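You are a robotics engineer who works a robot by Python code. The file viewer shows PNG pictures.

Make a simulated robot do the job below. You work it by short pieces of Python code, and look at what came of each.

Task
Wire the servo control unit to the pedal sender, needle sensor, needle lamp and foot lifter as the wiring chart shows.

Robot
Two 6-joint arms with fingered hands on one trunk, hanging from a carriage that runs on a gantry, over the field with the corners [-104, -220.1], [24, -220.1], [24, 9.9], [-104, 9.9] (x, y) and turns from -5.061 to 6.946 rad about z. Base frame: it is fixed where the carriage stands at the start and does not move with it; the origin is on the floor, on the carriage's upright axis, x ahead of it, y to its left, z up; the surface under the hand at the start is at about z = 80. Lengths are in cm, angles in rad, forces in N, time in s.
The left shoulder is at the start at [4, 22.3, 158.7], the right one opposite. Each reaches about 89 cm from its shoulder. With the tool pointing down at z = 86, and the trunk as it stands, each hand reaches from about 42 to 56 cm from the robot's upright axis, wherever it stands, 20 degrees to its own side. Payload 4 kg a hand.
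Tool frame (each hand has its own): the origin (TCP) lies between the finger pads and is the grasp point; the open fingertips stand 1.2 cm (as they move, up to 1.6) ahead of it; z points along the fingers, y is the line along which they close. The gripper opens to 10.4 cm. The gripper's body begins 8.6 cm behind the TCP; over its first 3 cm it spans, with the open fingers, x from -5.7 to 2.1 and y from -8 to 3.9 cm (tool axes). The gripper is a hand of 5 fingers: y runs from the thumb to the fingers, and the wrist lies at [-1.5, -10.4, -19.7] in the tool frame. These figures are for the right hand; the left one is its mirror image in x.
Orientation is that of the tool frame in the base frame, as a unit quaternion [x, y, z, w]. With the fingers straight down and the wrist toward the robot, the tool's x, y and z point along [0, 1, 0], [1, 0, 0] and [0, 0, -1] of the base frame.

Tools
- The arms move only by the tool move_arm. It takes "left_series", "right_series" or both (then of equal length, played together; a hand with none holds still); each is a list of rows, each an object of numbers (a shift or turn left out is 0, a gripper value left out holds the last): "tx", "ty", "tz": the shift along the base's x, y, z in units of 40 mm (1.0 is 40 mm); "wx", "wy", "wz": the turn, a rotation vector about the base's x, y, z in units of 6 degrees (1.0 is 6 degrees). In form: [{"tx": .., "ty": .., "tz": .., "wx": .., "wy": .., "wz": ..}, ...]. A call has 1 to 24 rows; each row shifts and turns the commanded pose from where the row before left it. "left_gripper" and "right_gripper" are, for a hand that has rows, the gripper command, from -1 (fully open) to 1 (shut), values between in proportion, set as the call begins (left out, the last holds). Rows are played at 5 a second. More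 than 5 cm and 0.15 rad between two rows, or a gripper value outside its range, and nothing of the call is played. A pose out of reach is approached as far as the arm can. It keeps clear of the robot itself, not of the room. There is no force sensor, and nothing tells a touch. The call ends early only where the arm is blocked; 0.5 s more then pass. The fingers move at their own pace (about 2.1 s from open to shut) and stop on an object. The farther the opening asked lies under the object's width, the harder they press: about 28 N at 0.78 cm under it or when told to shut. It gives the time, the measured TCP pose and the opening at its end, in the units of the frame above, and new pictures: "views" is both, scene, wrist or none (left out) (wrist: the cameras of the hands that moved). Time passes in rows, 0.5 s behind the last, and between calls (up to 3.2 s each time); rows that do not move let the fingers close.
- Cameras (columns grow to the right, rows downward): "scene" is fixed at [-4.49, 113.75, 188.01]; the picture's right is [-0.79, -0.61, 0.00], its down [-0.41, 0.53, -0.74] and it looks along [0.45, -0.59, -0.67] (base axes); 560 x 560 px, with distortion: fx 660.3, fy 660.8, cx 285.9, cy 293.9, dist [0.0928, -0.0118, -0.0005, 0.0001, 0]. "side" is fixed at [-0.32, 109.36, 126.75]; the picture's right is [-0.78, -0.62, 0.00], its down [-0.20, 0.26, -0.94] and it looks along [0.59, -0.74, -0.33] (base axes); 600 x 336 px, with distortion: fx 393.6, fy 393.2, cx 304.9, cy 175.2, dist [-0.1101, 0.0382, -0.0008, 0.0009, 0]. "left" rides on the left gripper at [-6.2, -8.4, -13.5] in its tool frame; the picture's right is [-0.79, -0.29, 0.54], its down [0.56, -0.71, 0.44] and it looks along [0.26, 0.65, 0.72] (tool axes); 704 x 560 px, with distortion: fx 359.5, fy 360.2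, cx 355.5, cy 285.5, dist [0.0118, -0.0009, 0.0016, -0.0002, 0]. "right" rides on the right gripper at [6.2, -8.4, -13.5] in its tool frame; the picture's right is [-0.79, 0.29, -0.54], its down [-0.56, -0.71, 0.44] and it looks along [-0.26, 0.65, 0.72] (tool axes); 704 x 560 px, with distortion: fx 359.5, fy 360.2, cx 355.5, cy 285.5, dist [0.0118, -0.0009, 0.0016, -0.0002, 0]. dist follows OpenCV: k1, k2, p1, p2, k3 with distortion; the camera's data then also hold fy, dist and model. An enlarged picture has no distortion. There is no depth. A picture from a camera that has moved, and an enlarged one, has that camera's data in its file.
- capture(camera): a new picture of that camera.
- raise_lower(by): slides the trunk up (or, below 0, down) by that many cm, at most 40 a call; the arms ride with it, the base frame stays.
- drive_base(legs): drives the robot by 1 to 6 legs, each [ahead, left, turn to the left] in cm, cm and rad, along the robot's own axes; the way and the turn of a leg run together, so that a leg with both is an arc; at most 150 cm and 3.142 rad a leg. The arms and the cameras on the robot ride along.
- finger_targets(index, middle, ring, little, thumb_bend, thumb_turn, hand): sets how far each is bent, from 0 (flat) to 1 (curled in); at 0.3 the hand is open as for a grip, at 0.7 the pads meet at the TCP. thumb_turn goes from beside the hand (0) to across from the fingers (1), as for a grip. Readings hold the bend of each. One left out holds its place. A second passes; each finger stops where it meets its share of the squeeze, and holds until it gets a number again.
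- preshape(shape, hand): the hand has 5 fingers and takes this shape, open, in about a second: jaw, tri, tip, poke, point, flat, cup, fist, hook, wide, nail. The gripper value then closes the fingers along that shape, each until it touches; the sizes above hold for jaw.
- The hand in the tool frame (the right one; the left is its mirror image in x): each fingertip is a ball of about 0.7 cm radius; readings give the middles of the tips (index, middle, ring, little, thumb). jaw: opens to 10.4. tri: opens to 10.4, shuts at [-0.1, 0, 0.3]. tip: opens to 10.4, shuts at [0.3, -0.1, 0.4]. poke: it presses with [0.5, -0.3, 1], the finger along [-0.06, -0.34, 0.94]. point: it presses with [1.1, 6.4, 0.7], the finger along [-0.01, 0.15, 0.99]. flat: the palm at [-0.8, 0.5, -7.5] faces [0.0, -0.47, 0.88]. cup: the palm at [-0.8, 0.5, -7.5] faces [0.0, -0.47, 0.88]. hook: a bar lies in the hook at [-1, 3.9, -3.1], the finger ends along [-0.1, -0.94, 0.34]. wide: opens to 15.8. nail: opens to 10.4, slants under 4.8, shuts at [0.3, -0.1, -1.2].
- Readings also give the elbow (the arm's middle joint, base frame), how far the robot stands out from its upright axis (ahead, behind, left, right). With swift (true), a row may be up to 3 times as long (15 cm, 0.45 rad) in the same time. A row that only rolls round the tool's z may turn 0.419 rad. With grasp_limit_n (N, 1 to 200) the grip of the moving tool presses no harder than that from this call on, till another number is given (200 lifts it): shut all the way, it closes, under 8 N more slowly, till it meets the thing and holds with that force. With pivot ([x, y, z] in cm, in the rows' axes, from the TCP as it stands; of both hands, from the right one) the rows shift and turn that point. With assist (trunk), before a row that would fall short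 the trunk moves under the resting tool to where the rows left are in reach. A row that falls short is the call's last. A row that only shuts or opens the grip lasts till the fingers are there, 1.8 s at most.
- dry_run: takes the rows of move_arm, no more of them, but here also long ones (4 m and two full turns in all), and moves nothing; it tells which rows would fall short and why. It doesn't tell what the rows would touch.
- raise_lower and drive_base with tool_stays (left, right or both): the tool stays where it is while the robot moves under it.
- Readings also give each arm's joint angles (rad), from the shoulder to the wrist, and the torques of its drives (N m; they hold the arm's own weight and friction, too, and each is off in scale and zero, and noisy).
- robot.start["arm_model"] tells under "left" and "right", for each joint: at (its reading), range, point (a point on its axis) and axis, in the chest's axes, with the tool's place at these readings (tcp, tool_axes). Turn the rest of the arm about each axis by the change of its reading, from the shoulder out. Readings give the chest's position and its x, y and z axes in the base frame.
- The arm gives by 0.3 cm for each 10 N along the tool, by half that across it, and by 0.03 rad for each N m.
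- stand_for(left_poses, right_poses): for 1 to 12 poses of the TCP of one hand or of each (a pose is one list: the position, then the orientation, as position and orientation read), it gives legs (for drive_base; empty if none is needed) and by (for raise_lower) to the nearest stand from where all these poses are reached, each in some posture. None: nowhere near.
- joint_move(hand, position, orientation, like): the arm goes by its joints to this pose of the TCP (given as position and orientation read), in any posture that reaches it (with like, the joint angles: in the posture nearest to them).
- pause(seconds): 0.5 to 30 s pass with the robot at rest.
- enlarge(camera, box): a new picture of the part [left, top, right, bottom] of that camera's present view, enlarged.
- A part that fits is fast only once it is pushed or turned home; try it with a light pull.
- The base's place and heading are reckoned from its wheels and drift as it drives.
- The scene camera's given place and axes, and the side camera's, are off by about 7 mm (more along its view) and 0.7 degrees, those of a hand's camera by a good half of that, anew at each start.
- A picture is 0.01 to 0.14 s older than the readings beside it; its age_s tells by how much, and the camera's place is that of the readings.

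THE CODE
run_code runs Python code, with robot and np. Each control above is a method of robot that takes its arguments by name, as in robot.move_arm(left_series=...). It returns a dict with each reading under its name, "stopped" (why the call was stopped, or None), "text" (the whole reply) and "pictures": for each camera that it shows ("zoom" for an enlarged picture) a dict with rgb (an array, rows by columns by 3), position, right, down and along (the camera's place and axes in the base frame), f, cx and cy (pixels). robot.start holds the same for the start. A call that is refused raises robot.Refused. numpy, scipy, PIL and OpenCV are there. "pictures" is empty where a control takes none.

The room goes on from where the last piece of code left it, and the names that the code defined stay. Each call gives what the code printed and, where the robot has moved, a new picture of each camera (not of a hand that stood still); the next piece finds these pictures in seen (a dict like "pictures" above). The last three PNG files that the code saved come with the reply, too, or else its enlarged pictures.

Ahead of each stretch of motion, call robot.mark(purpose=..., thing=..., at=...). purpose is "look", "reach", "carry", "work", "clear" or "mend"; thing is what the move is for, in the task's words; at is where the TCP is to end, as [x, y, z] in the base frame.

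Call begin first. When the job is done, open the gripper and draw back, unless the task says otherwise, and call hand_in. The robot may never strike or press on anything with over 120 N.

Request:
begin()

```text
The code runs in /workdir/runs/start0.
t: 0.0
left_position: [29.58, 33.8, 110.51]
left_orientation: [0.707, 0.707, -0.001, 0.0]
left_opening: 10.36
left_shape: jaw
left_bend: [0.3, 0.3, 0.3, 0.3, 0.3, 0.98]
left_fingertips: [[-1.12, 5.76, 0.29], [1.02, 5.94, 0.35], [3.11, 5.9, -0.02], [5.49, 5.49, -1.82], [0.01, -5.9, 0.16]]
left_joint angles: [-0.649, 0.431, 0.0, 2.26, 0.141, -0.946, 0.333]
left_joint torques: [-0.33, 5.27, -0.04, 7.34, -0.97, 0.63, -0.14]
left_elbow: [-12.59, 36.48, 132.08]
right_position: [58.66, 6.68, 98.06]
right_orientation: [0.707, 0.707, 0.0, 0.0]
right_opening: 10.34
right_shape: jaw
right_bend: [0.3, 0.3, 0.3, 0.3, 0.3, 0.98]
right_fingertips: [[1.14, 5.75, 0.3], [-1.02, 5.87, 0.39], [-3.1, 5.77, -0.01], [-5.49, 5.58, -1.79], [0.04, -5.91, 0.18]]
right_joint angles: [0.841, -0.368, 0.0, 0.119, 2.278, 0.482, -2.264]
right_joint torques: [14.17, -6.64, -1.52, 6.37, 0.24, -0.49, 0.12]
right_elbow: [29.91, -9.93, 139.7]
trunk travel left (down, up): [-76.0, 4.0]
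robot x, y, heading: [0.09, 0.32, -0.004]
stands out: [66.1, 19.6, 43.7, 29.5]
chest position: [-0.05, 0.08, 158.68]
chest axes: [[1.0, 0.0, 0.0], [0.0, 1.0, 0.0], [0.0, 0.0, 1.0]]
at 0 s; pictures: scene, right, left, side
```

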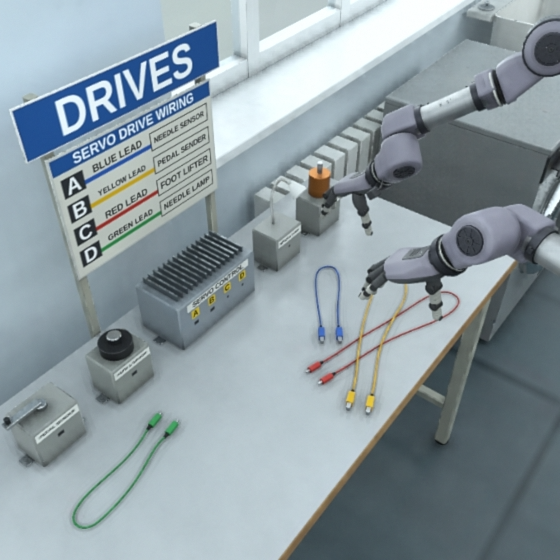

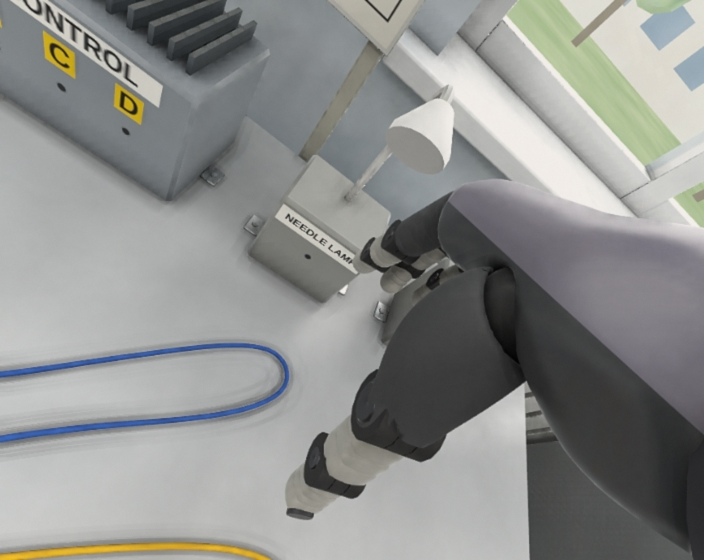

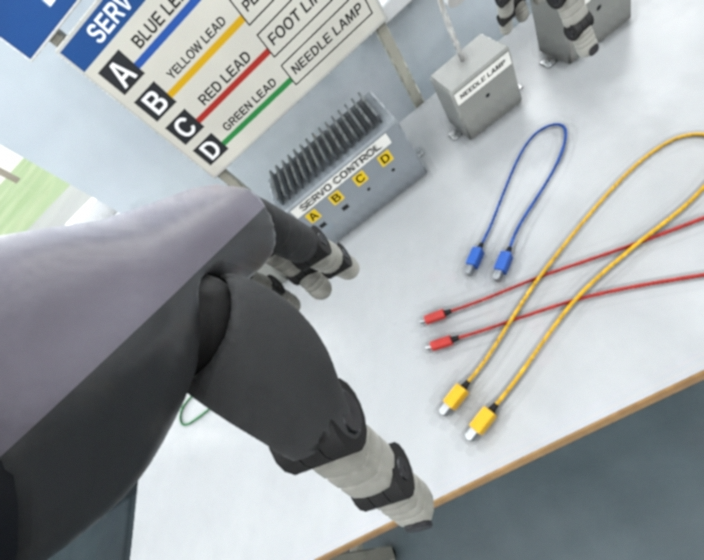

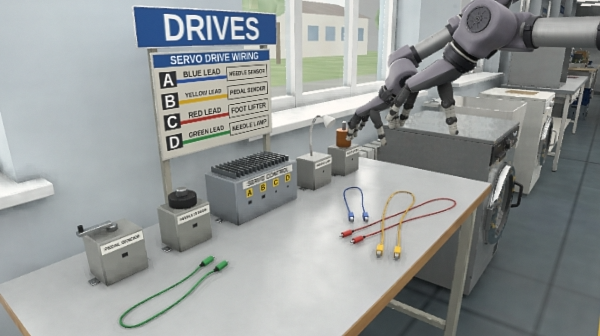

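```python
import numpy as np, cv2, json
from PIL import Image
S=robot.start
print(S.keys())
for k,v in S['pictures'].items():
    print(k,{a:(b if a!='rgb' else b.shape) for a,b in v.items()})
print(json.dumps(S['arm_model'],default=str))
z1=robot.enlarge(camera='scene',box=[40,80,240,280])
z2=robot.enlarge(camera='scene',box=[130,220,270,360])
z3=robot.enlarge(camera='scene',box=[290,300,410,420])
print({a:(b if a!='rgb' else b.shape) for a,b in z1['pictures']['zoom'].items()})
```

```text
dict_keys(['stopped', 'text', 't', 'left_position', 'left_orientation', 'left_opening', 'left_shape', 'left_bend', 'left_fingertips', 'left_joint angles', 'left_joint torques', 'left_elbow', 'right_position', 'right_orientation', 'right_opening', 'right_shape', 'right_bend', 'right_fingertips', 'right_joint angles', 'right_joint torques', 'right_elbow', 'trunk travel left (down, up)', 'robot x, y, heading', 'stands out', 'chest position', 'chest axes', 'pictures', 'arm_model'])
scene {'position': array([ -4.49, 113.75, 188.01]), 'right': array([-0.793 , -0.6092,  0.    ]), 'down': array([-0.4108,  0.5348, -0.7384]), 'along': array([ 0.4498, -0.5856, -0.6743]), 'f': 660.3, 'cx': 285.9, 'cy': 293.9, 'fy': 660.8, 'dist': array([ 0.0928, -0.0118, -0.0005,  0.0001,  0.    ]), 'model': 'radial', 'age_s': 0.037, 'rgb': (560, 560, 3)}
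right {'position': array([ 50.22,  12.84, 111.65]), 'right': array([ 0.2885, -0.7884,  0.5434]), 'down': array([-0.7055, -0.5588, -0.4361]), 'along': array([ 0.6474, -0.2575, -0.7174]), 'f': 359.5, 'cx': 355.5, 'cy': 285.5, 'fy': 360.2, 'dist': array([ 0.0118, -0.0009,  0.0016, -0.0002,  0.    ]), 'model': 'radial', 'age_s': 0.027, 'rgb': (560, 704, 3)}
left {'position': array([ 21.35,  27.68, 123.98]), 'right': array([-0.2882, -0.79  , -0.5413]), 'down': array([-0.7071,  0.5567, -0.4359]), 'along': array([ 0.6457,  0.2572, -0.719 ]), 'f': 359.5, 'cx': 355.5, 'cy': 285.5, 'fy': 360.2, 'dist': array([ 0.0118, -0.0009,  0.0016, -0.0002,  0.    ]), 'model': 'radial', 'age_s': 0.034, 'rgb': (560, 704, 3)}
side {'position': array([ -0.32, 109.36, 126.75]), 'right': array([-0.7809, -0.6247,  0.    ]), 'down': array([-0.2042,  0.2553, -0.945 ]), 'along': array([ 0.5904, -0.738 , -0.3269]), 'f': 393.6, 'cx': 304.9, 'cy': 175.2, 'fy': 393.2, 'dist': array([-0.1101,  0.0382, -0.0008,  0.0009,  0.    ]), 'model': 'radial', 'age_s': 0.032, 'rgb': (336, 600, 3)}
{"left": {"at": [-0.64944, 0.4311, 0.0, 2.26038, 0.14067, -0.94579, 0.33406], "range": [[-1.15192, 2.96706], [-0.40143, 2.56563], [0.0, 0.0], [0.03491, 2.51327], [-2.86234, 2.86234], [-2.00713, 2.00713], [-3.00197, 3.00197]], "point": [[4.0, 15.23, 0.0], [4.0, 22.3, 0.0], [-1.67, 26.61, -7.47], [-12.49, 36.68, -26.73], [-2.71, 35.03, -29.65], [19.17, 35.36, -28.54], [22.48, 35.36, -32.93]], "axis": [[0.0, -1.0, 0.0], [0.7965, 0.0, -0.6047], [0.0, 0.0, 0.0], [-0.2527, -0.9085, -0.3328], [-0.964, 0.2658, 0.0062], [-0.2618, -0.9447, -0.1973], [-0.6018, 0.0, 0.7986]], "slides": [false, false, false, false, false, false, false], "tcp": [29.62, 33.86, -48.27], "tool_axes": [[0.0, 1.0, 0.0], [1.0, 0.0, 0.0], [0.0, 0.0, -1.0]]}, "right":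 {"at": [0.84055, -0.36757, 0.0, 0.11921, 2.27731, 0.48223, -2.26299], "range": [[-1.15192, 2.96706], [-0.40143, 2.56563], [0.0, 0.0], [0.03491, 2.51327], [-2.86234, 2.86234], [-2.00713, 2.00713], [-3.00197, 3.00197]], "point": [[4.0, -15.24, 0.0], [4.0, -22.3, 0.0], [11.18, -18.59, -6.42], [29.94, -9.93, -19.17], [35.8, -6.27, -26.86], [48.11, 5.22, -40.88], [51.42, 5.22, -45.27]], "axis": [[0.0, -1.0, 0.0], [-0.6671, 0.0, -0.745], [0.0, 0.0, 0.0], [0.2678, -0.9332, -0.2398], [0.7696, 0.3569, -0.5295], [-0.6148, 0.6383, -0.4633], [0.6018, -0.0001, -0.7986]], "slides": [false, false, false, false, false, false, false], "tcp": [58.56, 6.71, -60.61], "tool_axes": [[0.0001, 1.0, 0.0], [1.0, -0.0001, 0.0], [0.0, 0.0, -1.0]]}}
{'position': array([ -4.49, 113.75, 188.01]), 'right': array([-0.793 , -0.6092,  0.    ]), 'down': array([-0.4108,  0.5348, -0.7384]), 'along': array([ 0.4498, -0.5856, -0.6743]), 'f': 1869.1, 'cx': 688.0, 'cy': 598.7, 'age_s': 0.037, 'rgb': (560, 560, 3)}
at 0 s; pictures: 002_zoom.png, 003_zoom.png, 004_zoom.png
```

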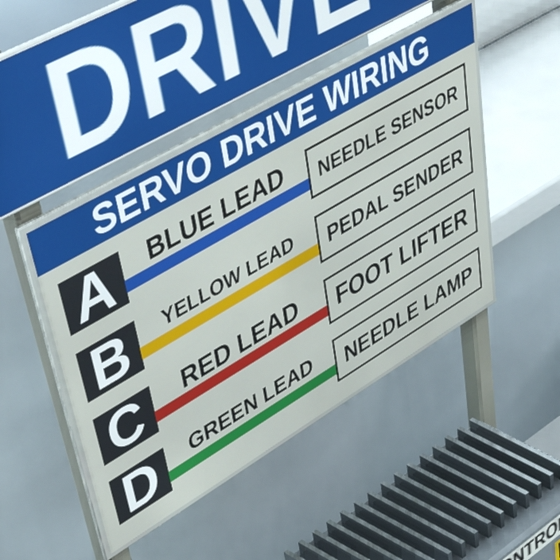

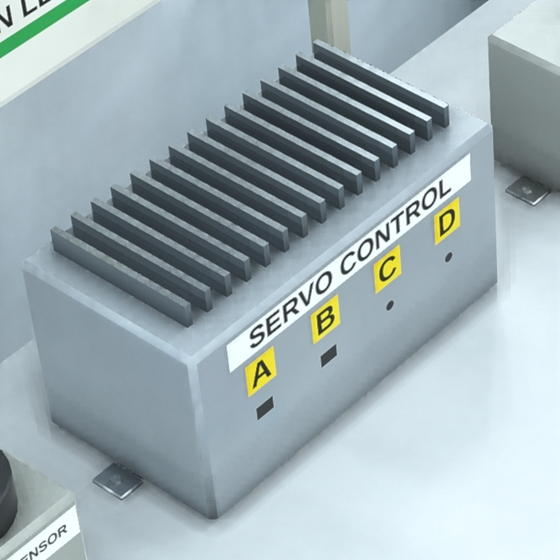

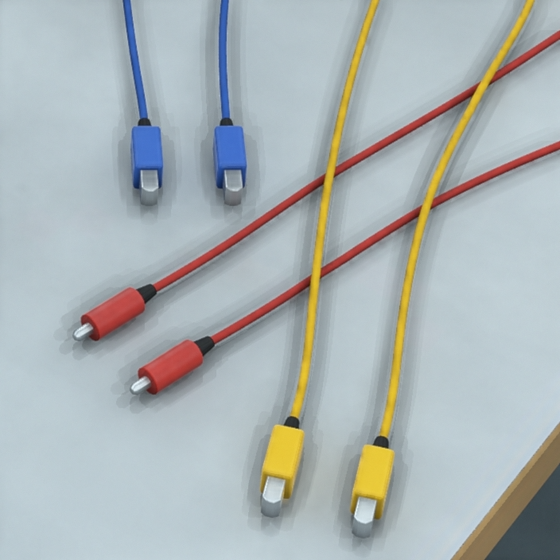

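```python
import os
def zoom(cam,box,name=None):
    r=robot.enlarge(camera=cam,box=[int(b) for b in box])
    return r['pictures']['zoom']
Z={}
Z['pedal']=zoom('scene',[0,370,100,470])
Z['sensor']=zoom('scene',[75,315,170,410])
Z['green']=zoom('scene',[120,390,210,480])
```

```text
at 0 s; pictures: 005_zoom.png, 006_zoom.png, 007_zoom.png
```

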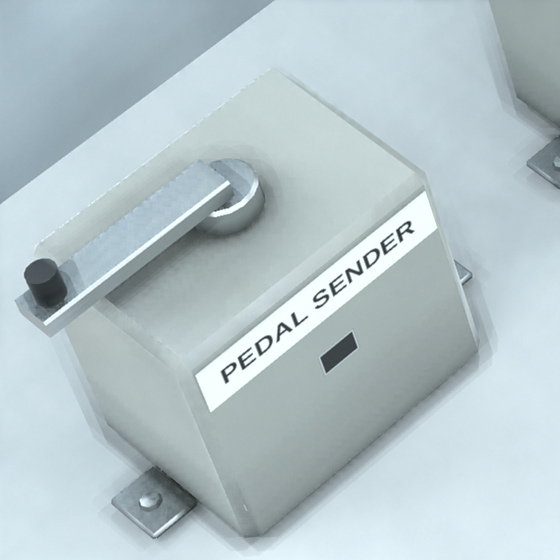

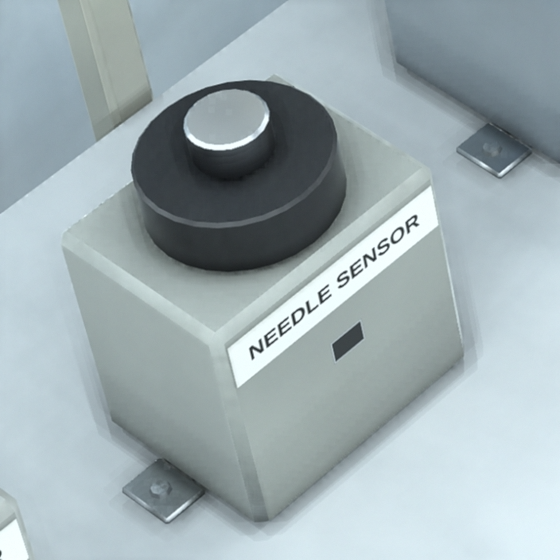

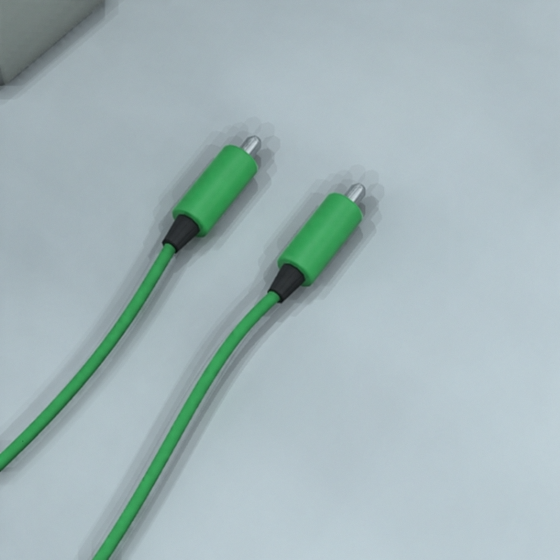

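```python
Z['lamp']=zoom('scene',[245,160,355,270])
Z['side_r']=zoom('side',[285,120,385,200])
Z['side_c']=zoom('side',[195,140,305,230])
```

```text
at 0 s; pictures: 008_zoom.png, 009_zoom.png, 010_zoom.png
```

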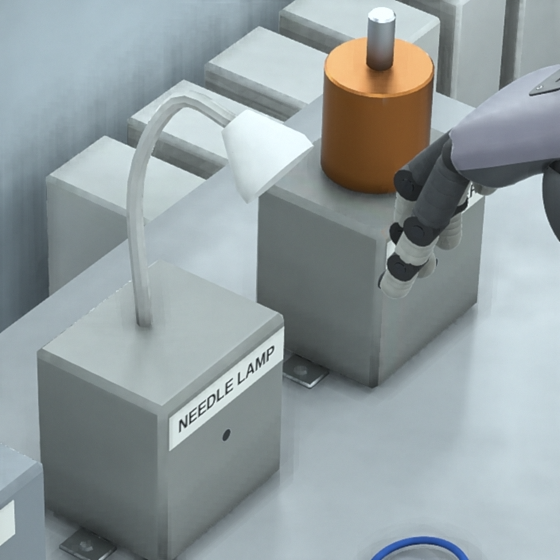

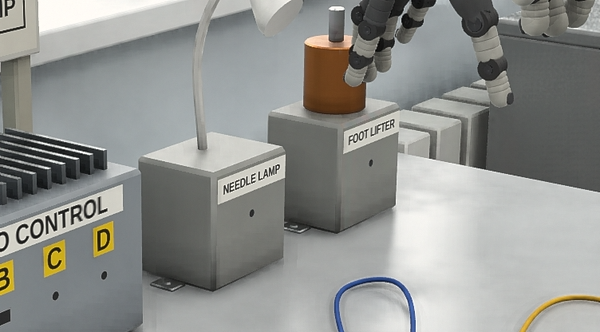

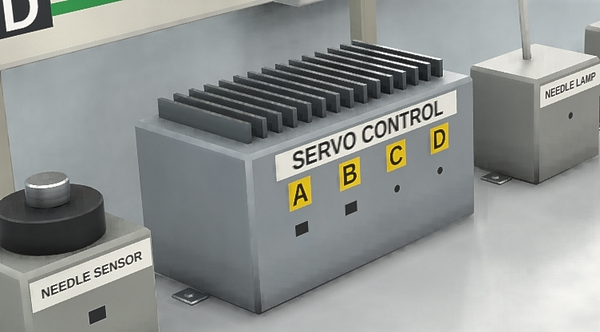

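```python
Z['l_yel']=zoom('left',[410,350,520,460])
Z['l_blue']=zoom('left',[410,220,540,360])
Z['l_ctl']=zoom('left',[290,130,430,270])
```

```text
at 0 s; pictures: 011_zoom.png, 012_zoom.png, 013_zoom.png
```

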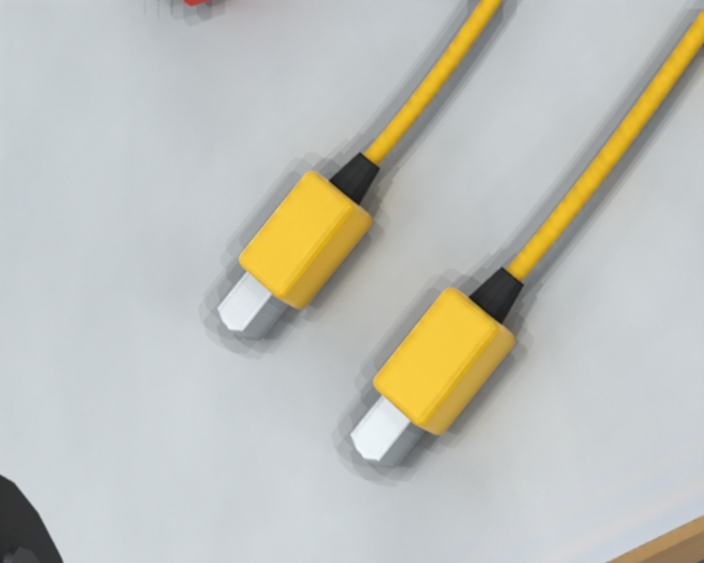

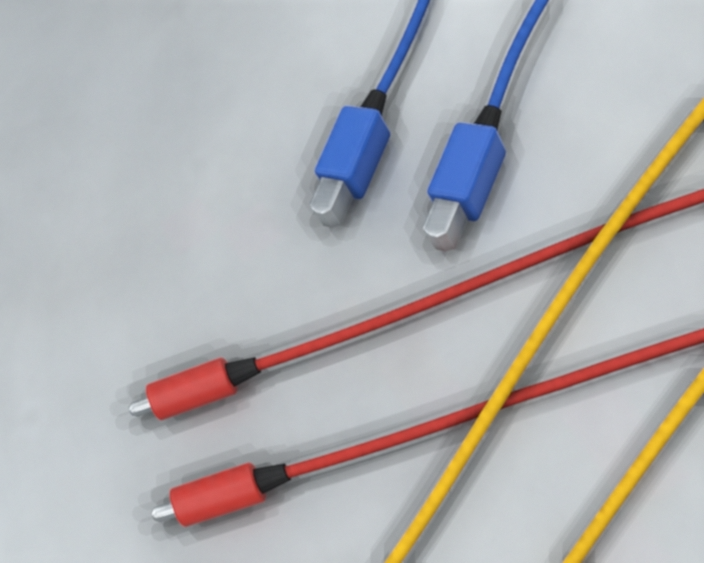

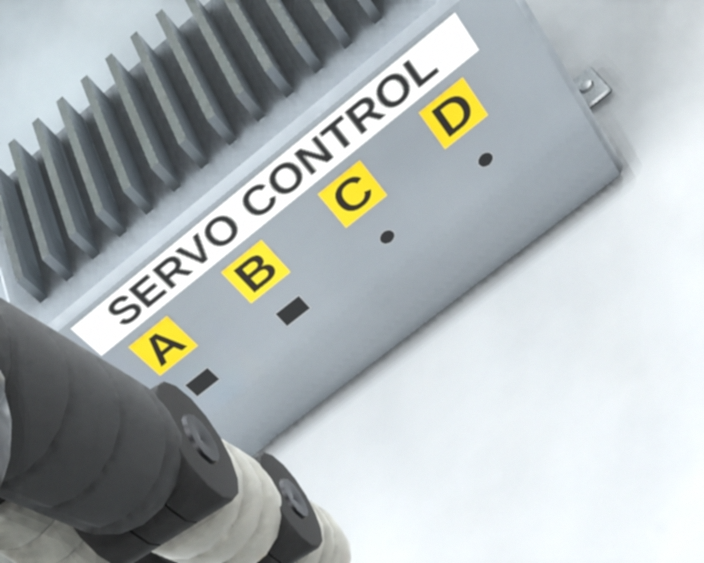

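```python
Z['s_ctl']=z2['pictures']['zoom']; Z['s_plugs']=z3['pictures']['zoom']
Z['side_l']=zoom('side',[70,190,230,300])
Z['side_p']=zoom('side',[325,195,425,275])
Z['r_ctl']=zoom('right',[0,0,280,220])
```

```text
at 0 s; pictures: 014_zoom.png, 015_zoom.png, 016_zoom.png
```

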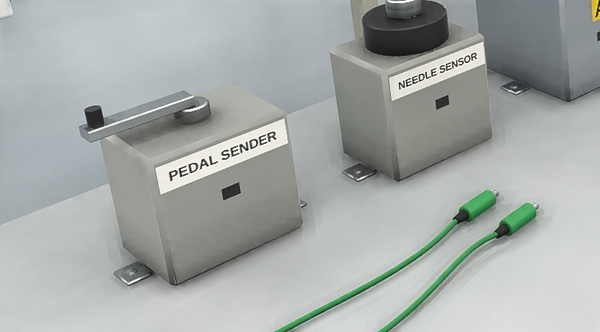

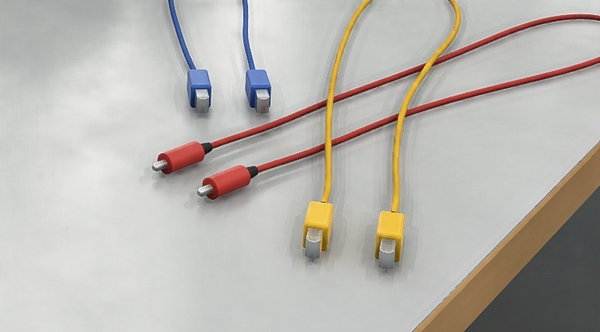

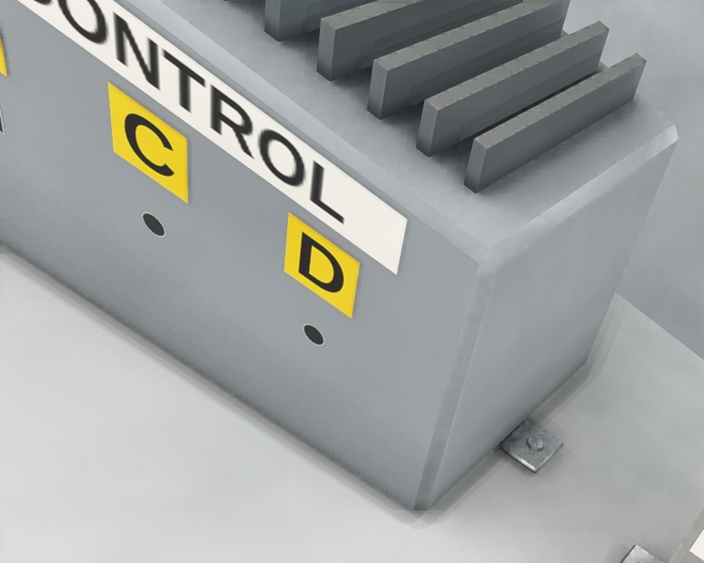

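```python
Z['r_lamp']=zoom('right',[230,160,410,320])
Z['l_lamp']=zoom('left',[420,0,640,150])
Z['side_g']=zoom('side',[180,240,250,290])
```

```text
at 0 s; pictures: 017_zoom.png, 018_zoom.png, 019_zoom.png
```

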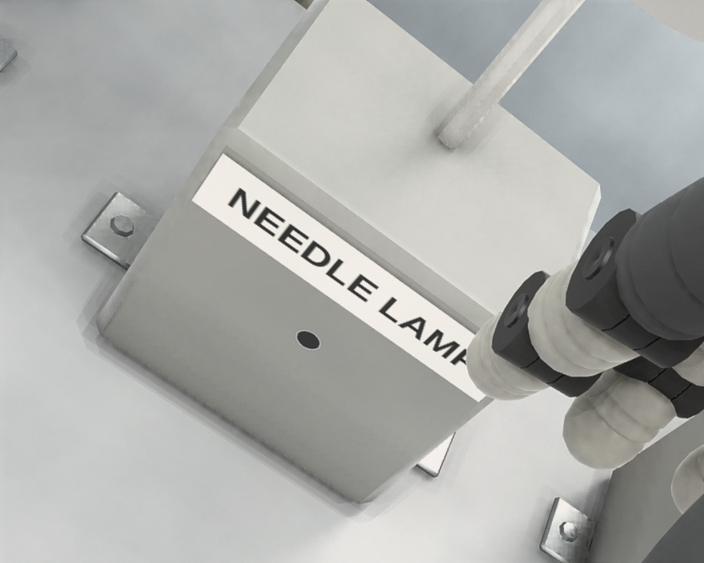

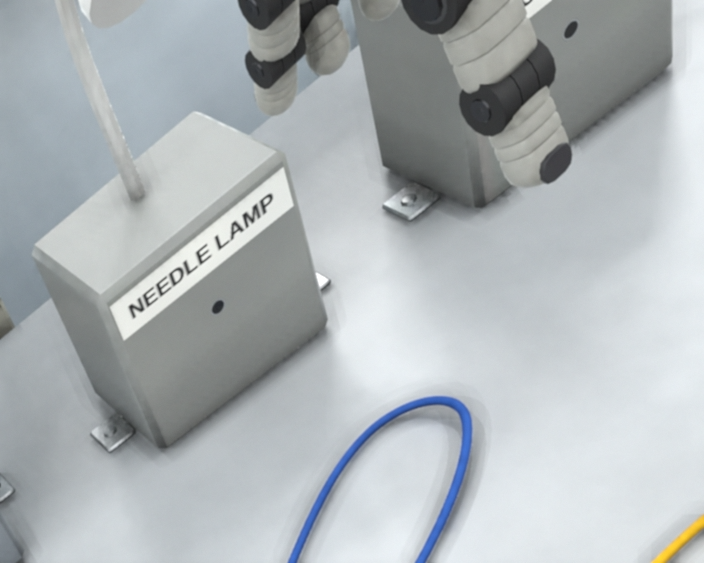

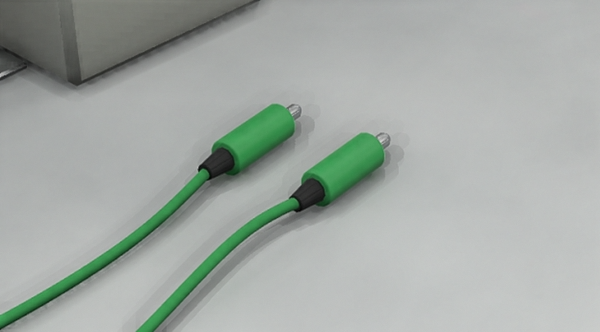

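```python
from scipy.spatial.transform import Rotation as Rot
from scipy.optimize import least_squares
np.set_printoptions(precision=2,suppress=True,linewidth=160)
def camR(c):
    R=np.array([c['right'],c['down'],c['along']],float).T
    u,s,vt=np.linalg.svd(R); return u@vt
def proj(c,P,dR=None,dt=None):
    R=camR(c); p=np.array(c['position'],float)
    if dt is not None: p=p+R@dt
    if dR is not None: R=R@Rot.from_rotvec(dR).as_matrix()
    q=(np.atleast_2d(P)-p)@R
    x=q[:,0]/q[:,2]; y=q[:,1]/q[:,2]
    if 'dist' in c and c['dist'] is not None:
        k1,k2,p1,p2,k3=c['dist']; r2=x*x+y*y; d=1+k1*r2+k2*r2*r2+k3*r2**3
        x,y=x*d+2*p1*x*y+p2*(r2+2*x*x), y*d+p1*(r2+2*y*y)+2*p2*x*y
    o=np.stack([c['f']*x+c['cx'],c.get('fy',c['f'])*y+c['cy']],1)
    return o[0] if np.ndim(P)==1 else o
def ray(c,uv,dR=None,dt=None):
    R=camR(c); p=np.array(c['position'],float)
    if dt is not None: p=p+R@dt
    if dR is not None: R=R@Rot.from_rotvec(dR).as_matrix()
    if 'dist' in c and c['dist'] is not None:
        K=np.array([[c['f'],0,c['cx']],[0,c.get('fy',c['f']),c['cy']],[0,0,1]])
        x,y=cv2.undistortPoints(np.array([[uv]],float),K,np.array(c['dist'],float))[0,0]
    else: x=(uv[0]-c['cx'])/c['f']; y=(uv[1]-c['cy'])/c['f']
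    d=R@np.array([x,y,1]); return p,d/np.linalg.norm(d)
def tri(rays):
    A=np.zeros((3,3));b=np.zeros(3)
    for p,d in rays:
        M=np.eye(3)-np.outer(d,d);A+=M;b+=M@p
    return np.linalg.solve(A,b)
def blob(c,uv,r=22):
    g=c['rgb'].astype(float).mean(2); u,v=int(round(uv[0])),int(round(uv[1]))
    u0,v0=max(u-r,0),max(v-r,0); w=g[v0:v+r+1,u0:u+r+1]
    lo=g[v-1:v+2,u-1:u+2].mean(); hi=np.median(np.r_[w[0],w[-1],w[:,0],w[:,-1]])
    m=(w<(lo+hi)/2).astype(np.uint8); n,lab=cv2.connectedComponents(m)
    ys,xs=np.nonzero(lab==lab[v-v0,u-u0]); return np.array([xs.mean()+u0,ys.mean()+v0])
camof={'s_ctl':'scene','s_plugs':'scene','pedal':'scene','sensor':'scene','green':'scene','lamp':'scene'}
for k in Z:
    if k.startswith('side'):camof[k]='side'
    if k.startswith('l_'):camof[k]='left'
    if k.startswith('r_'):camof[k]='right'
obs={
'A':{'s_ctl':(265,408),'side_c':(301.5,228.5),'l_ctl':(202,382)},
'B':{'s_ctl':(328.5,355.5),'side_c':(351,208),'l_ctl':(292,311)},
'C':{'s_ctl':(389.5,305.5),'side_c':(397.5,189),'l_ctl':(387,237),'r_ctl':(153.5,224)},
'D':{'s_ctl':(448.5,257.5),'side_c':(440,170.5),'l_ctl':(485.5,159.5),'r_ctl':(313.5,334.5)},
'lamp':{'lamp':(226.5,435),'side_r':(252,213),'r_lamp':(308,340),'l_lamp':(217.5,307)},
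'lifter':{'side_r':(371,163),'l_lamp':(571,29.5)},
'pedal':{'pedal':(338,353),'side_l':(231,191)},
'sensor':{'sensor':(347.5,341),'side_l':(442,101.5),'side_c':(97,314)}}
for k in obs:
    for z in obs[k]:
        b=blob(Z[z],obs[k][z]); obs[k][z]=tuple(b)
obs.update({
'sc_lampL':{'lamp':(88,543),'side_r':(168,284),'r_lamp':(122,226),'l_lamp':(112,431)},
'sc_liftL':{'lamp':(303,369),'r_lamp':(568,531),'l_lamp':(409,200)},
'sc_ctlR':{'s_ctl':(528,188),'side_c':(494,177),'l_ctl':(588,85),'r_ctl':(535,443)},
'sc_ctlL':{'s_ctl':(116,480),'side_c':(188,294),'sensor':(492,148),'side_l':(515,86)},
'sc_senL':{'sensor':(160,488),'side_l':(358,171)},
'sc_pedL':{'pedal':(149,501),'side_l':(132,271)},
'r1tip':{'s_plugs':(75,337),'side_p':(153,168),'l_blue':(130,410)},
'r2tip':{'s_plugs':(133,390),'side_p':(198,193),'l_blue':(153,514)},
'r1boot':{'s_plugs':(155,289),'side_p':(212,146),'l_blue':(257,364)},
'r2boot':{'s_plugs':(212,341),'side_p':(257,169),'l_blue':(287,471)},
'y1boot':{'s_plugs':(293,420),'l_yel':(371,160)},
'y2boot':{'s_plugs':(382,439),'l_yel':(514,275)},
'b1boot':{'s_plugs':(144,121),'l_blue':(379,93)},
'b2boot':{'s_plugs':(225,121),'l_blue':(493,109)},
'g1tip':{'green':(256,138),'side_g':(299,107)},
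'g2tip':{'green':(361,186),'side_g':(388,136)},
'g1boot':{'green':(171,245),'side_g':(204,173)},
'g2boot':{'green':(275,296),'side_g':(296,203)},
})
names=list(obs); cams=['scene','side','left','right']
P0=np.array([tri([ray(Z[z],uv) for z,uv in obs[k].items()]) for k in names])
def res(x):
    C=x[:24].reshape(4,6);P=x[24:].reshape(-1,3);r=[]
    for i,k in enumerate(names):
        for z,uv in obs[k].items():
            c=C[cams.index(camof[z])]
            r+=list((proj(Z[z],P[i],c[:3],c[3:])-uv)/(0.7 if i<8 else 2.0))
    for j in range(4):
        s=1 if j<2 else 0.55
        r+=list(C[j,:3]/(0.007*s))+list(C[j,3:]/(0.45*s))
    # level constraints
    zs=[P[names.index(k),2] for k in names if k.startswith('sc_')]; r+=list((np.array(zs)-np.mean(zs))/0.05)
    zs=[P[names.index(k),2] for k in 'ABCD']; r+=list((np.array(zs)-np.mean(zs))/0.03)
    return np.array(r)
sol=least_squares(res,np.r_[np.zeros(24),P0.ravel()])
CE=dict(zip(cams,sol.x[:24].reshape(4,6))); PT=dict(zip(names,sol.x[24:].reshape(-1,3)))
for k,p in zip(names,P0): print(k,p,PT[k])
for c in cams: print(c,np.degrees(CE[c][:3]),CE[c][3:])
print(np.sqrt(np.mean(sol.fun**2)),np.abs(sol.fun).max())
```

```text
A [73.19 43.03 85.15] [72.98 43.04 85.52]
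B [73.22 37.82 85.14] [73.01 37.83 85.51]
C [73.22 32.61 85.16] [73.   32.62 85.51]
D [73.26 27.39 85.15] [73.03 27.42 85.51]
lamp [73.4   9.09 85.13] [73.04  9.31 85.59]
lifter [71.64 -7.84 85.9 ] [73.35 -8.83 85.45]
pedal [73.95 78.93 84.54] [72.15 79.53 86.22]
sensor [73.36 60.67 84.89] [72.42 61.57 86.03]
sc_lampL [77.37 15.07 79.93] [75.96 15.51 81.82]
sc_liftL [79.43 -3.95 78.29] [75.67 -1.55 82.08]
sc_ctlR [73.86 20.72 84.33] [75.97 20.78 82.66]
sc_ctlL [80.24 48.38 79.69] [77.99 49.92 82.1 ]
sc_senL [78.12 66.75 79.27] [75.46 68.06 82.13]
sc_pedL [78.48 84.86 78.94] [75.32 85.77 82.13]
r1tip [48.02 36.55 80.4 ] [48.07 36.4  80.47]
r2tip [44.14 37.5  80.42] [44.19 37.34 80.45]
r1boot [46.74 31.98 80.52] [46.84 31.81 80.55]
r2boot [42.88 32.96 80.54] [42.99 32.77 80.51]
y1boot [38.16 34.66 79.38] [37.47 34.42 80.55]
y2boot [34.37 33.14 79.42] [33.75 32.91 80.54]
b1boot [54.7  23.12 79.03] [53.4  23.32 80.69]
b2boot [51.56 20.55 78.89] [50.31 20.83 80.61]
g1tip [64.99 62.54 80.38] [64.31 62.84 81.18]
g2tip [60.83 61.98 80.57] [60.4  62.12 81.1 ]
g1boot [64.34 67.05 80.15] [63.54 67.39 81.07]
g2boot [60.08 66.57 80.48] [59.57 66.75 81.12]
scene [-0.07  0.47 -0.28] [-0.04 -0.29  0.82]
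side [ 0.35 -0.5   0.76] [ 0.08  0.46 -0.56]
left [ 0.25 -0.15 -0.18] [-0.02  0.04 -0.17]
right [-0.28 -0.48  0.25] [ 0.04 -0.13  0.02]
3.154997181411475 22.01141335539552
at 0 s; pictures: none, as the robot has not moved
```

```python
obs['sc_lampL'].update({'s_ctl':(528,188),'side_c':(494,177)})
obs['sc_ctlR']={'l_ctl':(588,85),'r_ctl':(535,443)}
P0=np.array([tri([ray(Z[z],uv) for z,uv in obs[k].items()]) for k in names])
sol=least_squares(res,np.r_[np.zeros(24),P0.ravel()],loss='soft_l1')
CE=dict(zip(cams,sol.x[:24].reshape(4,6))); PT=dict(zip(names,sol.x[24:].reshape(-1,3)))
for k,p in zip(names,P0): print(k,p,PT[k],[np.round(proj(Z[z],PT[k],CE[camof[z]][:3],CE[camof[z]][3:])-uv,1).tolist() for z,uv in obs[k].items()])
for c in cams: print(c,np.degrees(CE[c][:3]),CE[c][3:])
print(np.sqrt(np.mean(sol.fun**2)),np.abs(sol.fun).max())
```

```text
A [73.19 43.03 85.15] [73.28 43.07 85.06] [[-0.1, -0.1], [0.1, 0.1], [0.1, 0.1]]
B [73.22 37.82 85.14] [73.33 37.84 85.06] [[-0.1, -0.1], [0.1, -0.0], [0.0, 0.1]]
C [73.22 32.61 85.16] [73.36 32.6  85.06] [[0.0, 0.0], [0.1, 0.2], [-0.1, 0.0], [0.1, -0.1]]
D [73.26 27.39 85.15] [73.42 27.36 85.05] [[0.1, -0.0], [0.0, 0.0], [-0.0, -0.0], [-0.0, -0.1]]
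lamp [73.4   9.09 85.13] [73.62  8.99 85.01] [[-0.0, -0.1], [-0.1, 0.0], [-0.1, -0.1], [0.4, -0.0]]
lifter [71.64 -7.84 85.9 ] [73.81 -9.19 84.99] [[-0.0, -0.1], [0.0, 0.0]]
pedal [73.95 78.93 84.54] [72.84 79.49 85.16] [[0.0, -0.0], [-0.0, 0.0]]
sensor [73.36 60.67 84.89] [73.06 61.4  85.11] [[-0.0, 0.0], [0.0, 0.1], [0.0, -0.1]]
sc_lampL [77.43 15.06 79.94] [77.55 15.05 79.89] [[-0.1, 1.9], [-0.8, -2.6], [0.5, 0.5], [-1.5, -0.5], [0.0, 0.8], [1.8, -1.0]]
sc_liftL [79.43 -3.95 78.29] [77.7  -3.04 79.9 ] [[-1.1, 0.6], [-0.1, 1.1], [-0.4, -0.9]]
sc_ctlR [80.13 21.72 79.64] [80.02 21.62 79.9 ] [[-1.7, -0.0], [0.2, 1.5]]
sc_ctlL [80.24 48.38 79.69] [79.78 48.83 79.9 ] [[0.1, -0.4], [0.9, -0.1], [-0.1, 0.3], [-1.2, -0.1]]
sc_senL [78.12 66.75 79.27] [77.12 67.39 79.89] [[0.2, 0.1], [-0.6, -0.7]]
sc_pedL [78.48 84.86 78.94] [76.93 85.52 79.9 ] [[0.5, -0.4], [-1.2, 0.7]]
r1tip [48.02 36.55 80.4 ] [48.15 36.38 80.21] [[-0.5, -0.4], [0.6, 0.3], [-0.0, 0.1]]
r2tip [44.14 37.5  80.42] [44.25 37.32 80.22] [[-0.9, -0.3], [0.9, 0.1], [0.1, 0.2]]
r1boot [46.74 31.98 80.52] [46.92 31.78 80.3 ] [[-0.2, -1.0], [-1.1, -0.2], [0.5, 1.0]]
r2boot [42.88 32.96 80.54] [43.04 32.74 80.3 ] [[0.2, -1.2], [-0.7, 0.6], [0.1, 0.5]]
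y1boot [38.16 34.66 79.38] [37.51 34.4  80.32] [[0.6, 0.5], [-0.2, -0.3]]
y2boot [34.37 33.14 79.42] [33.78 32.88 80.33] [[1.1, 0.7], [-0.3, -0.5]]
b1boot [54.7  23.12 79.03] [53.59 23.24 80.32] [[0.2, 0.3], [-0.1, -0.3]]
b2boot [51.56 20.55 78.89] [50.49 20.73 80.24] [[0.3, 0.6], [-0.2, -0.4]]
g1tip [64.99 62.54 80.38] [64.76 62.7  80.33] [[0.7, -0.1], [-0.8, 0.1]]
g2tip [60.83 61.98 80.57] [60.76 62.   80.35] [[0.4, -0.1], [-0.5, 0.0]]
g1boot [64.34 67.05 80.15] [63.99 67.27 80.19] [[-1.1, 0.2], [1.3, -0.1]]
g2boot [60.08 66.57 80.48] [59.92 66.65 80.33] [[0.3, -0.1], [-0.4, 0.0]]
scene [-0.14  0.23 -0.4 ] [ 0.41 -0.38  0.52]
side [ 0.12 -0.45  0.05] [-0.23  0.33 -0.77]
left [ 0.14  0.01 -0.19] [-0.05 -0.02 -0.07]
right [-0.21  0.02  0.17] [-0.02 -0.01  0.06]
0.3810513553393639 1.7173220313892075
at 0 s; pictures: none, as the robot has not moved
```

```python
Z['s_y']=zoom('scene',[338,380,384,422]);camof['s_y']='scene'
Z['side_y']=zoom('side',[366,238,410,264]);camof['side_y']='side'
Z['side_b']=zoom('side',[340,205,380,228]);camof['side_b']='side'
```

```text
at 0 s; pictures: 020_zoom.png, 021_zoom.png, 022_zoom.png
```

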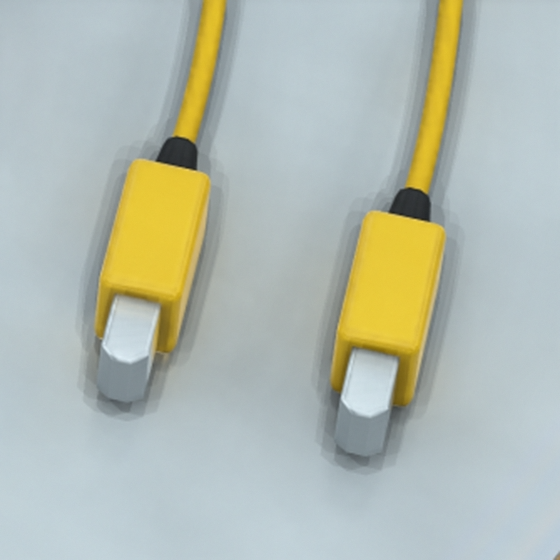

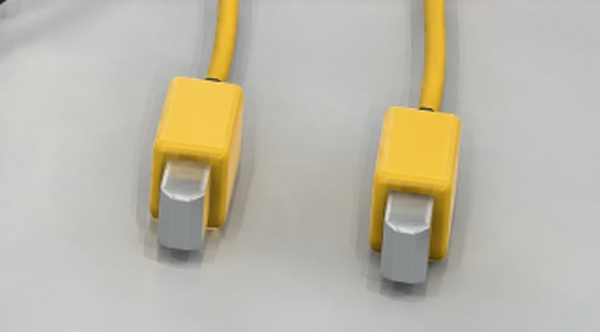

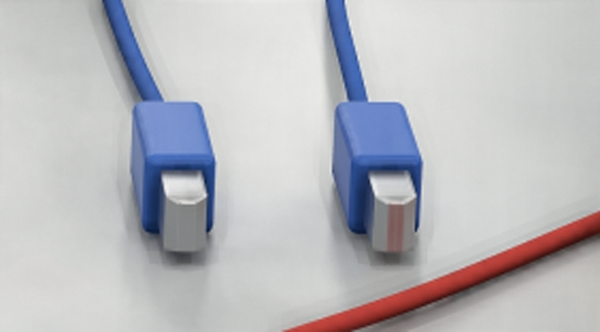

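```python
Z['s_b']=zoom('scene',[310,314,350,350]);camof['s_b']='scene'
Z['l_b']=zoom('left',[458,236,520,286]);camof['l_b']='left'
Z['l_AB']=zoom('left',[310,190,360,235]);camof['l_AB']='left'
```

```text
at 0 s; pictures: 023_zoom.png, 024_zoom.png, 025_zoom.png
```

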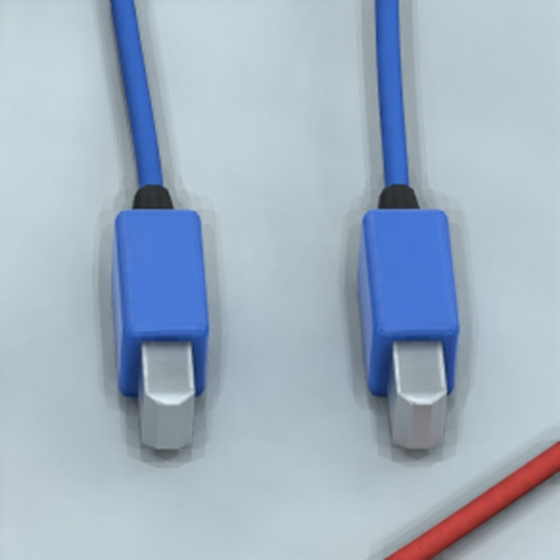

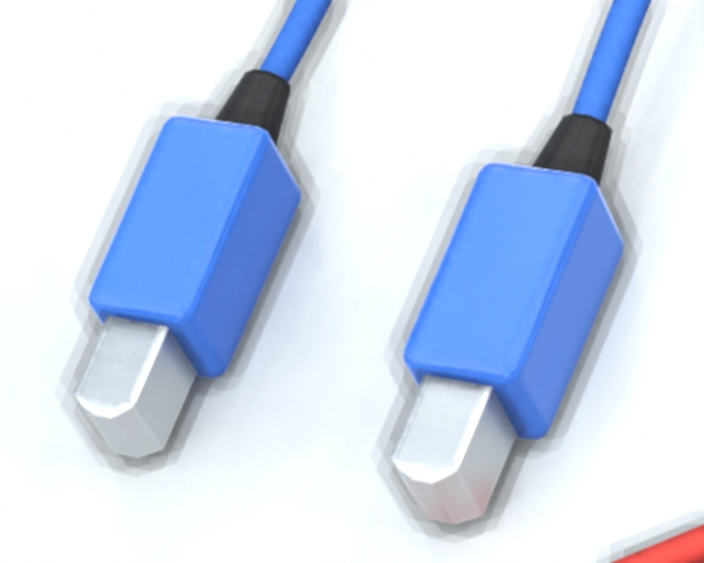

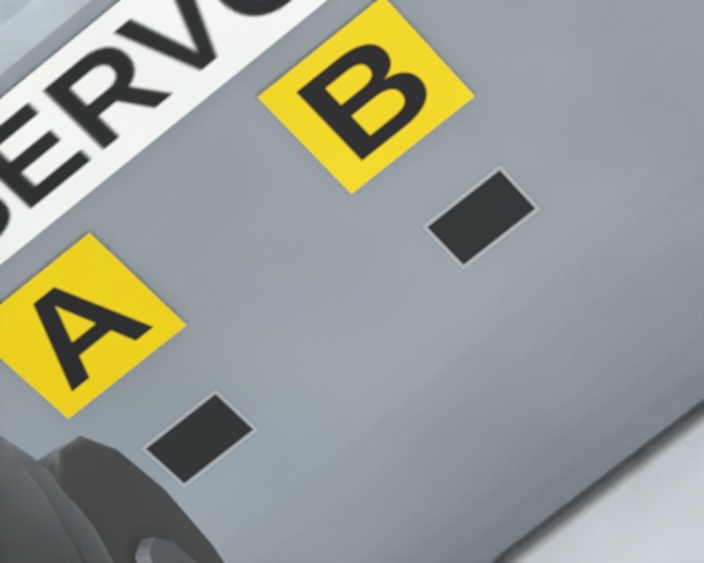

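```python
def rayz(z,uv):
    c=CE[camof[z]]; return ray(Z[z],uv,c[:3],c[3:])
def onplane(r,ax,val):
    p,d=r; return p+d*(val-p[ax])/d[ax]
for nm,cs in (('A',[(148,449),(215,394),(253,429),(184,483)]),('B',[(428,227),(499,170),(536,208),(464,264)])):
    Q=np.array([onplane(rayz('l_AB',c),0,PT[nm][0]) for c in cs]); print(nm,Q, np.ptp(Q,axis=0))
def projz(z,P):
    c=CE[camof[z]]; return proj(Z[z],P,c[:3],c[3:])
def T(**k): return tri([rayz(z,uv) for z,uv in k.items()])
# blue 1 top corners: back-left, back-right, front-right, front-left ; bottom front right
print('b1',T(s_b=(117,210),l_b=(168,116),side_b=(134,101)),T(s_b=(200,210),l_b=(266,126),side_b=(201,102)),T(s_b=(208,331),l_b=(186,322),side_b=(215,160)),T(s_b=(122,331),l_b=(89,303),side_b=(146,160)),T(s_b=(207,396),l_b=(221,379),side_b=(212,233)))
print('b1 tongue top',T(s_b=(143,343),l_b=(106,318),side_b=(162,171)),T(s_b=(191,343),l_b=(167,326),side_b=(201,171)),T(s_b=(168,405),l_b=(104,418),side_b=(187,204)),T(s_b=(167,449),l_b=(133,457),side_b=(185,251)))
print('y1',T(s_y=(131,158),l_yel=(311,170),side_y=(174,77)),T(s_y=(210,172),l_yel=(360,207),side_y=(243,84)),T(s_y=(180,297),l_yel=(285,298),side_y=(226,156)),T(s_y=(101,283),l_yel=(238,260),side_y=(154,146)),T(s_y=(173,354),l_yel=(301,310),side_y=(222,229)))
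print('y1 tongue',T(s_y=(124,363),l_yel=(225,325),side_y=(181,202)),T(s_y=(122,402),l_yel=(244,338),side_y=(179,249)))
```

```text
A [[73.28 43.71 85.45]
 [73.28 42.42 85.49]
 [73.28 42.41 84.58]
 [73.28 43.73 84.57]] [0.   1.32 0.92]
B [[73.33 38.48 85.47]
 [73.33 37.18 85.49]
 [73.33 37.16 84.57]
 [73.33 38.48 84.56]] [0.   1.32 0.92]
b1 [53.39 24.54 81.17] [52.37 23.7  81.17] [50.67 25.84 81.15] [51.76 26.63 81.1 ] [50.67 25.83 79.62]
b1 tongue top [51.44 26.56 80.97] [50.87 26.04 80.94] [50.39 27.28 80.81] [50.38 27.26 79.8 ]
y1 [37.73 35.65 81.15] [36.51 35.07 81.14] [35.5  37.59 81.1 ] [36.71 38.18 81.14] [35.49 37.68 79.65]
y1 tongue [35.59 39.18 80.87] [35.52 39.18 79.88]
at 0 s; pictures: none, as the robot has not moved
```

```python
for k in cams: Z[k]=S['pictures'][k]; camof[k]=k
ZT=79.6
def tab(z,uv,h=0.2): return onplane(rayz(z,uv),2,ZT+h)
print('table edge',tab('scene',(280,560),0),tab('scene',(515,262),0),tab('left',(704,372),0),'back',tab('scene',(0,407),0), tab('right',(527,400),0))
for nm,pts in dict(blue=[(321,326),(317,300),(317,275),(328,266),(339,275),(338,300),(339,326)],
   yellow=[(353,388),(358,350),(366,310),(374,293)], red=[(325,362),(380,325),(430,296),(448,292),(458,300),(450,314),(400,335),(337,372)],
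   green=[(147,430),(125,462),(95,490),(75,512),(80,527),(100,522),(130,488),(150,455),(164,438)]).items():
    Q=np.array([tab('scene',p) for p in pts]); print(nm,Q[:,:2].round(1).tolist(),np.linalg.norm(np.diff(Q,axis=0),axis=1).sum())
Q=np.array([tab('left',p) for p in [(468,381),(520,305),(560,245),(620,182),(660,148),(690,134),(703,134)]]);print(Q[:,:2].round(1).tolist())
print('lamp head',T(lamp=(270,160),right=(420,135),side_r=(276,8)), 'stem',T(lamp=(144,323),side_r=(201,148),l_lamp=(136,196),r_lamp=(449,143)))
print('lifter top',T(lamp=(381,16),side_r=(337,8)))
print('ctl top FL',T(s_ctl=(193,360),side_c=(250,153)),'top FR',T(s_ctl=(491,123),side_c=(471,73),r_ctl=(483,256)),'fin',T(s_ctl=(448,107),side_c=(442,60),r_ctl=(486,150)))
print('ctl bot FL',T(s_ctl=(214,518),side_c=(259,314)),'bot FR',T(s_ctl=(497,283),side_c=(474,213),r_ctl=(418,510),l_ctl=(620,174)))
print('lamp top FL',T(lamp=(162,410),side_r=(216,174),l_lamp=(101,298)),'bot FL',T(lamp=(164,562),side_r=(214,291),l_lamp=(163,447),r_lamp=(101,335)))
print('sensor top',T(sensor=(226,118),side_c=(47,177)),'top FL',T(sensor=(220,340),side_l=(387,74)),'pedal FL',T(pedal=(188,365),side_l=(151,166)),T(pedal=(250,538),side_l=(174,285)))
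AM=S['arm_model']
JI=[0,1,3,4,5,6]
def fk(side,q,pts=False):
    m=AM[side]; R=np.eye(3); t=np.zeros(3); out=[]; ax=[]
    for j in range(7):
        a=np.array(m['axis'][j],float); p=np.array(m['point'][j],float)
        out.append(R@p+t)
        if j==2: ax.append(np.zeros(3)); continue
        a/=np.linalg.norm(a); ax.append(R@a)
        Rj=cv2.Rodrigues(a*(q[j]-m['at'][j]))[0]
        t=t+R@(p-Rj@p); R=R@Rj
    P=R@np.array(m['tcp'])+t; Rt=R@np.array(m['tool_axes']).T
    return (P,Rt,np.array(out),np.array(ax)) if pts else (P,Rt)
def Rz(a): return Rot.from_rotvec([0,0,a]).as_matrix()
def ik(side,P,R,stand,q0,it=60):
    # stand=(x,y,heading,chest z)
    Rb=Rz(stand[2]); Pc=Rb.T@(np.array(P)-[stand[0],stand[1],stand[3]]); Rc=Rb.T@R
    q=np.array(q0,float); rg=np.array(AM[side]['range'])
    for i in range(it):
        p,r,o,a=fk(side,q,True)
        e=np.r_[Pc-p,20*cv2.Rodrigues(Rc@r.T)[0].ravel()]
        if np.linalg.norm(e)<0.02: break
        J=np.vstack([np.cross(a,p-o).T,20*a.T])[:,JI]
        dq=J.T@np.linalg.solve(J@J.T+1.0*np.eye(6),e); dq*=min(1,0.4/np.abs(dq).max())
        q[JI]+=dq; q=np.clip(q,rg[:,0],rg[:,1])
    return q,np.linalg.norm(e)
for s in ('left','right'):
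    p,r,o,a=fk(s,AM[s]['at'],True); print(s,np.linalg.norm(o[3]-o[1]),np.linalg.norm(o[5]-o[3]),r.T@(o[5]-p),r.T@(o[6]-p),r.T@a[6])
```

```text
table edge [27.64 71.62 79.6 ] [ 28.46 -26.46  79.6 ] [28.19 15.31 79.6 ] back [91.6  80.93 79.6 ] [ 80.04 -30.48  79.6 ]
blue [[53.8, 22.8], [59.7, 16.3], [65.0, 8.8], [64.8, 4.3], [60.7, 5.4], [55.7, 13.2], [50.6, 20.3]] 44.75516472248121
yellow [[38.0, 33.5], [43.1, 23.8], [48.5, 11.9], [50.2, 5.7]] 30.499013222076407
red [[46.8, 31.2], [43.3, 14.2], [39.1, -1.7], [36.4, -5.6], [33.2, -4.5], [32.4, 1.0], [38.1, 14.1], [43.1, 32.0]] 80.4457327231124
green [[64.2, 67.2], [62.1, 74.7], [62.0, 81.9], [61.4, 86.8], [58.5, 88.0], [56.5, 85.4], [57.3, 77.8], [59.5, 70.8], [60.2, 66.5]] 45.59785070001128
[[37.7, 34.5], [42.8, 24.3], [47.0, 16.1], [50.1, 6.0], [51.1, 0.3], [50.5, -2.6], [49.5, -3.2]]
lamp head [ 71.24   9.26 102.22] stem [78.76  9.01 89.48]
lifter top [77.72 -8.93 98.54]
ctl top FL [73.02 47.78 92.42] top FR [73.58 22.93 92.19] fin [75.5  24.49 93.47]
ctl bot FL [73.69 47.33 79.52] bot FR [73.62 22.89 79.74]
lamp top FL [73.71 13.8  89.47] bot FL [73.83 13.69 79.67]
sensor top [76.88 61.52 93.79] top FL [73.23 66.   89.27] pedal FL [73.3  84.06 89.03] [73.19 84.28 79.75]
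left 34.54268953049255 31.73915720368139 [  1.5  -10.45 -19.73] [  1.5   -7.14 -15.34] [ 0.  -0.6 -0.8]
right 34.5454685885139 32.10911864252894 [ -1.49 -10.45 -19.73] [ -1.49  -7.14 -15.34] [-0.   0.6  0.8]
at 0 s; pictures: none, as the robot has not moved
```

```python
def ori(side,phi,th,rho=0):
    phi,th,rho=np.radians([phi,th,rho]); s=1 if side=='right' else -1
    p=np.array([np.cos(phi),np.sin(phi),0]); l=np.array([-np.sin(phi),np.cos(phi),0]); n=np.array([0,0,1.])
    n2=np.cos(rho)*n-s*np.sin(rho)*l; l2=np.cos(rho)*l+s*np.sin(rho)*n
    return np.array([s*(np.cos(th)*p+np.sin(th)*n2),-s*l2,np.sin(th)*p-np.cos(th)*n2]).T
rng=np.random.default_rng(0)
def iks(side,P,R,stand,n=8):
    rg=np.array(AM[side]['range']); out=[]
    for i in range(n):
        q0=np.array([rng.uniform(-.5,1),rng.uniform(0,1),0,rng.uniform(.6,1.8),rng.uniform(-2.5,2.5),rng.choice([-.8,.8]),rng.uniform(-2.5,2.5)])
        q,e=ik(side,P,R,stand,q0,40)
        if e<0.1 and not any(np.abs(q-o).max()<0.05 for o in out): out.append(q)
    return out
th=27
poses={'bluepick':([52,25,80.4],ori('right',128,th)),'A':([71.5,43,85],ori('right',0,th,90)),'sensor':([71.5,61.4,85],ori('right',0,th,90)),
'ypick':([36.5,36.5,80.4],ori('right',112,th)),'pedal':([71.3,79.5,85],ori('right',0,th,90)),'redpick':([47.5,34,80.3],ori('right',75,th)),'C':([71.5,32.6,85],ori('right',0,th,50))}
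for stand in [(20,8,0.8,138),(22,8,1.3,135),(22,9,1.7,130),(10,8,1.0,135)]:
    print(stand)
    for k,(P,R) in poses.items():
        print('  ',k,[q.round(2).tolist() for q in iks('right',P,R,stand)])
```

```text
(20, 8, 0.8, 138)
   bluepick [[-0.42, -0.29, 0.0, 1.89, 0.22, -0.8, -0.01]]
   A [[0.14, -0.24, 0.0, 1.26, 0.12, -0.53, 2.69], [0.15, -0.0, 0.0, 1.11, -2.54, 0.42, -0.75]]
   sensor []
   ypick []
   pedal []
   redpick []
   C [[0.12, -0.29, 0.0, 1.45, -0.46, -1.2, 2.77]]
(22, 8, 1.3, 135)
   bluepick [[-0.8, -0.1, 0.0, 2.07, -0.14, -0.49, 0.8]]
   A [[-0.28, 0.14, 0.0, 1.68, -0.22, -0.52, -2.7]]
   sensor [[0.25, -0.0, 0.0, 1.12, -0.36, -0.48, -2.7]]
   ypick []
   pedal []
   redpick []
   C [[-0.3, 0.19, 0.0, 1.97, -0.15, -1.43, -3.0]]
(22, 9, 1.7, 130)
   bluepick []
   A [[-0.9, 0.71, 0.0, 1.88, -0.78, -0.67, -1.3]]
   sensor [[-0.25, 0.49, 0.0, 1.63, -0.31, -0.72, -2.08]]
   ypick []
   pedal [[0.41, 0.33, 0.0, 0.92, -0.31, -0.56, -2.35]]
   redpick [[-0.71, -0.2, 0.0, 2.36, 2.24, 1.42, -1.12]]
   C []
(10, 8, 1.0, 135)
   bluepick [[-0.42, 0.15, 0.0, 1.95, 0.29, -0.75, 0.48], [-0.41, 0.54, 0.0, 1.75, -2.49, 0.54, -2.64]]
   A [[0.18, 0.33, 0.0, 1.11, -2.33, 0.44, -0.59], [0.16, 0.11, 0.0, 1.34, 0.29, -0.59, 2.91]]
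   sensor []
   ypick []
   pedal []
   redpick []
   C [[0.16, 0.12, 0.0, 1.53, -0.1, -1.35, 2.91]]
at 0 s; pictures: none, as the robot has not moved
```

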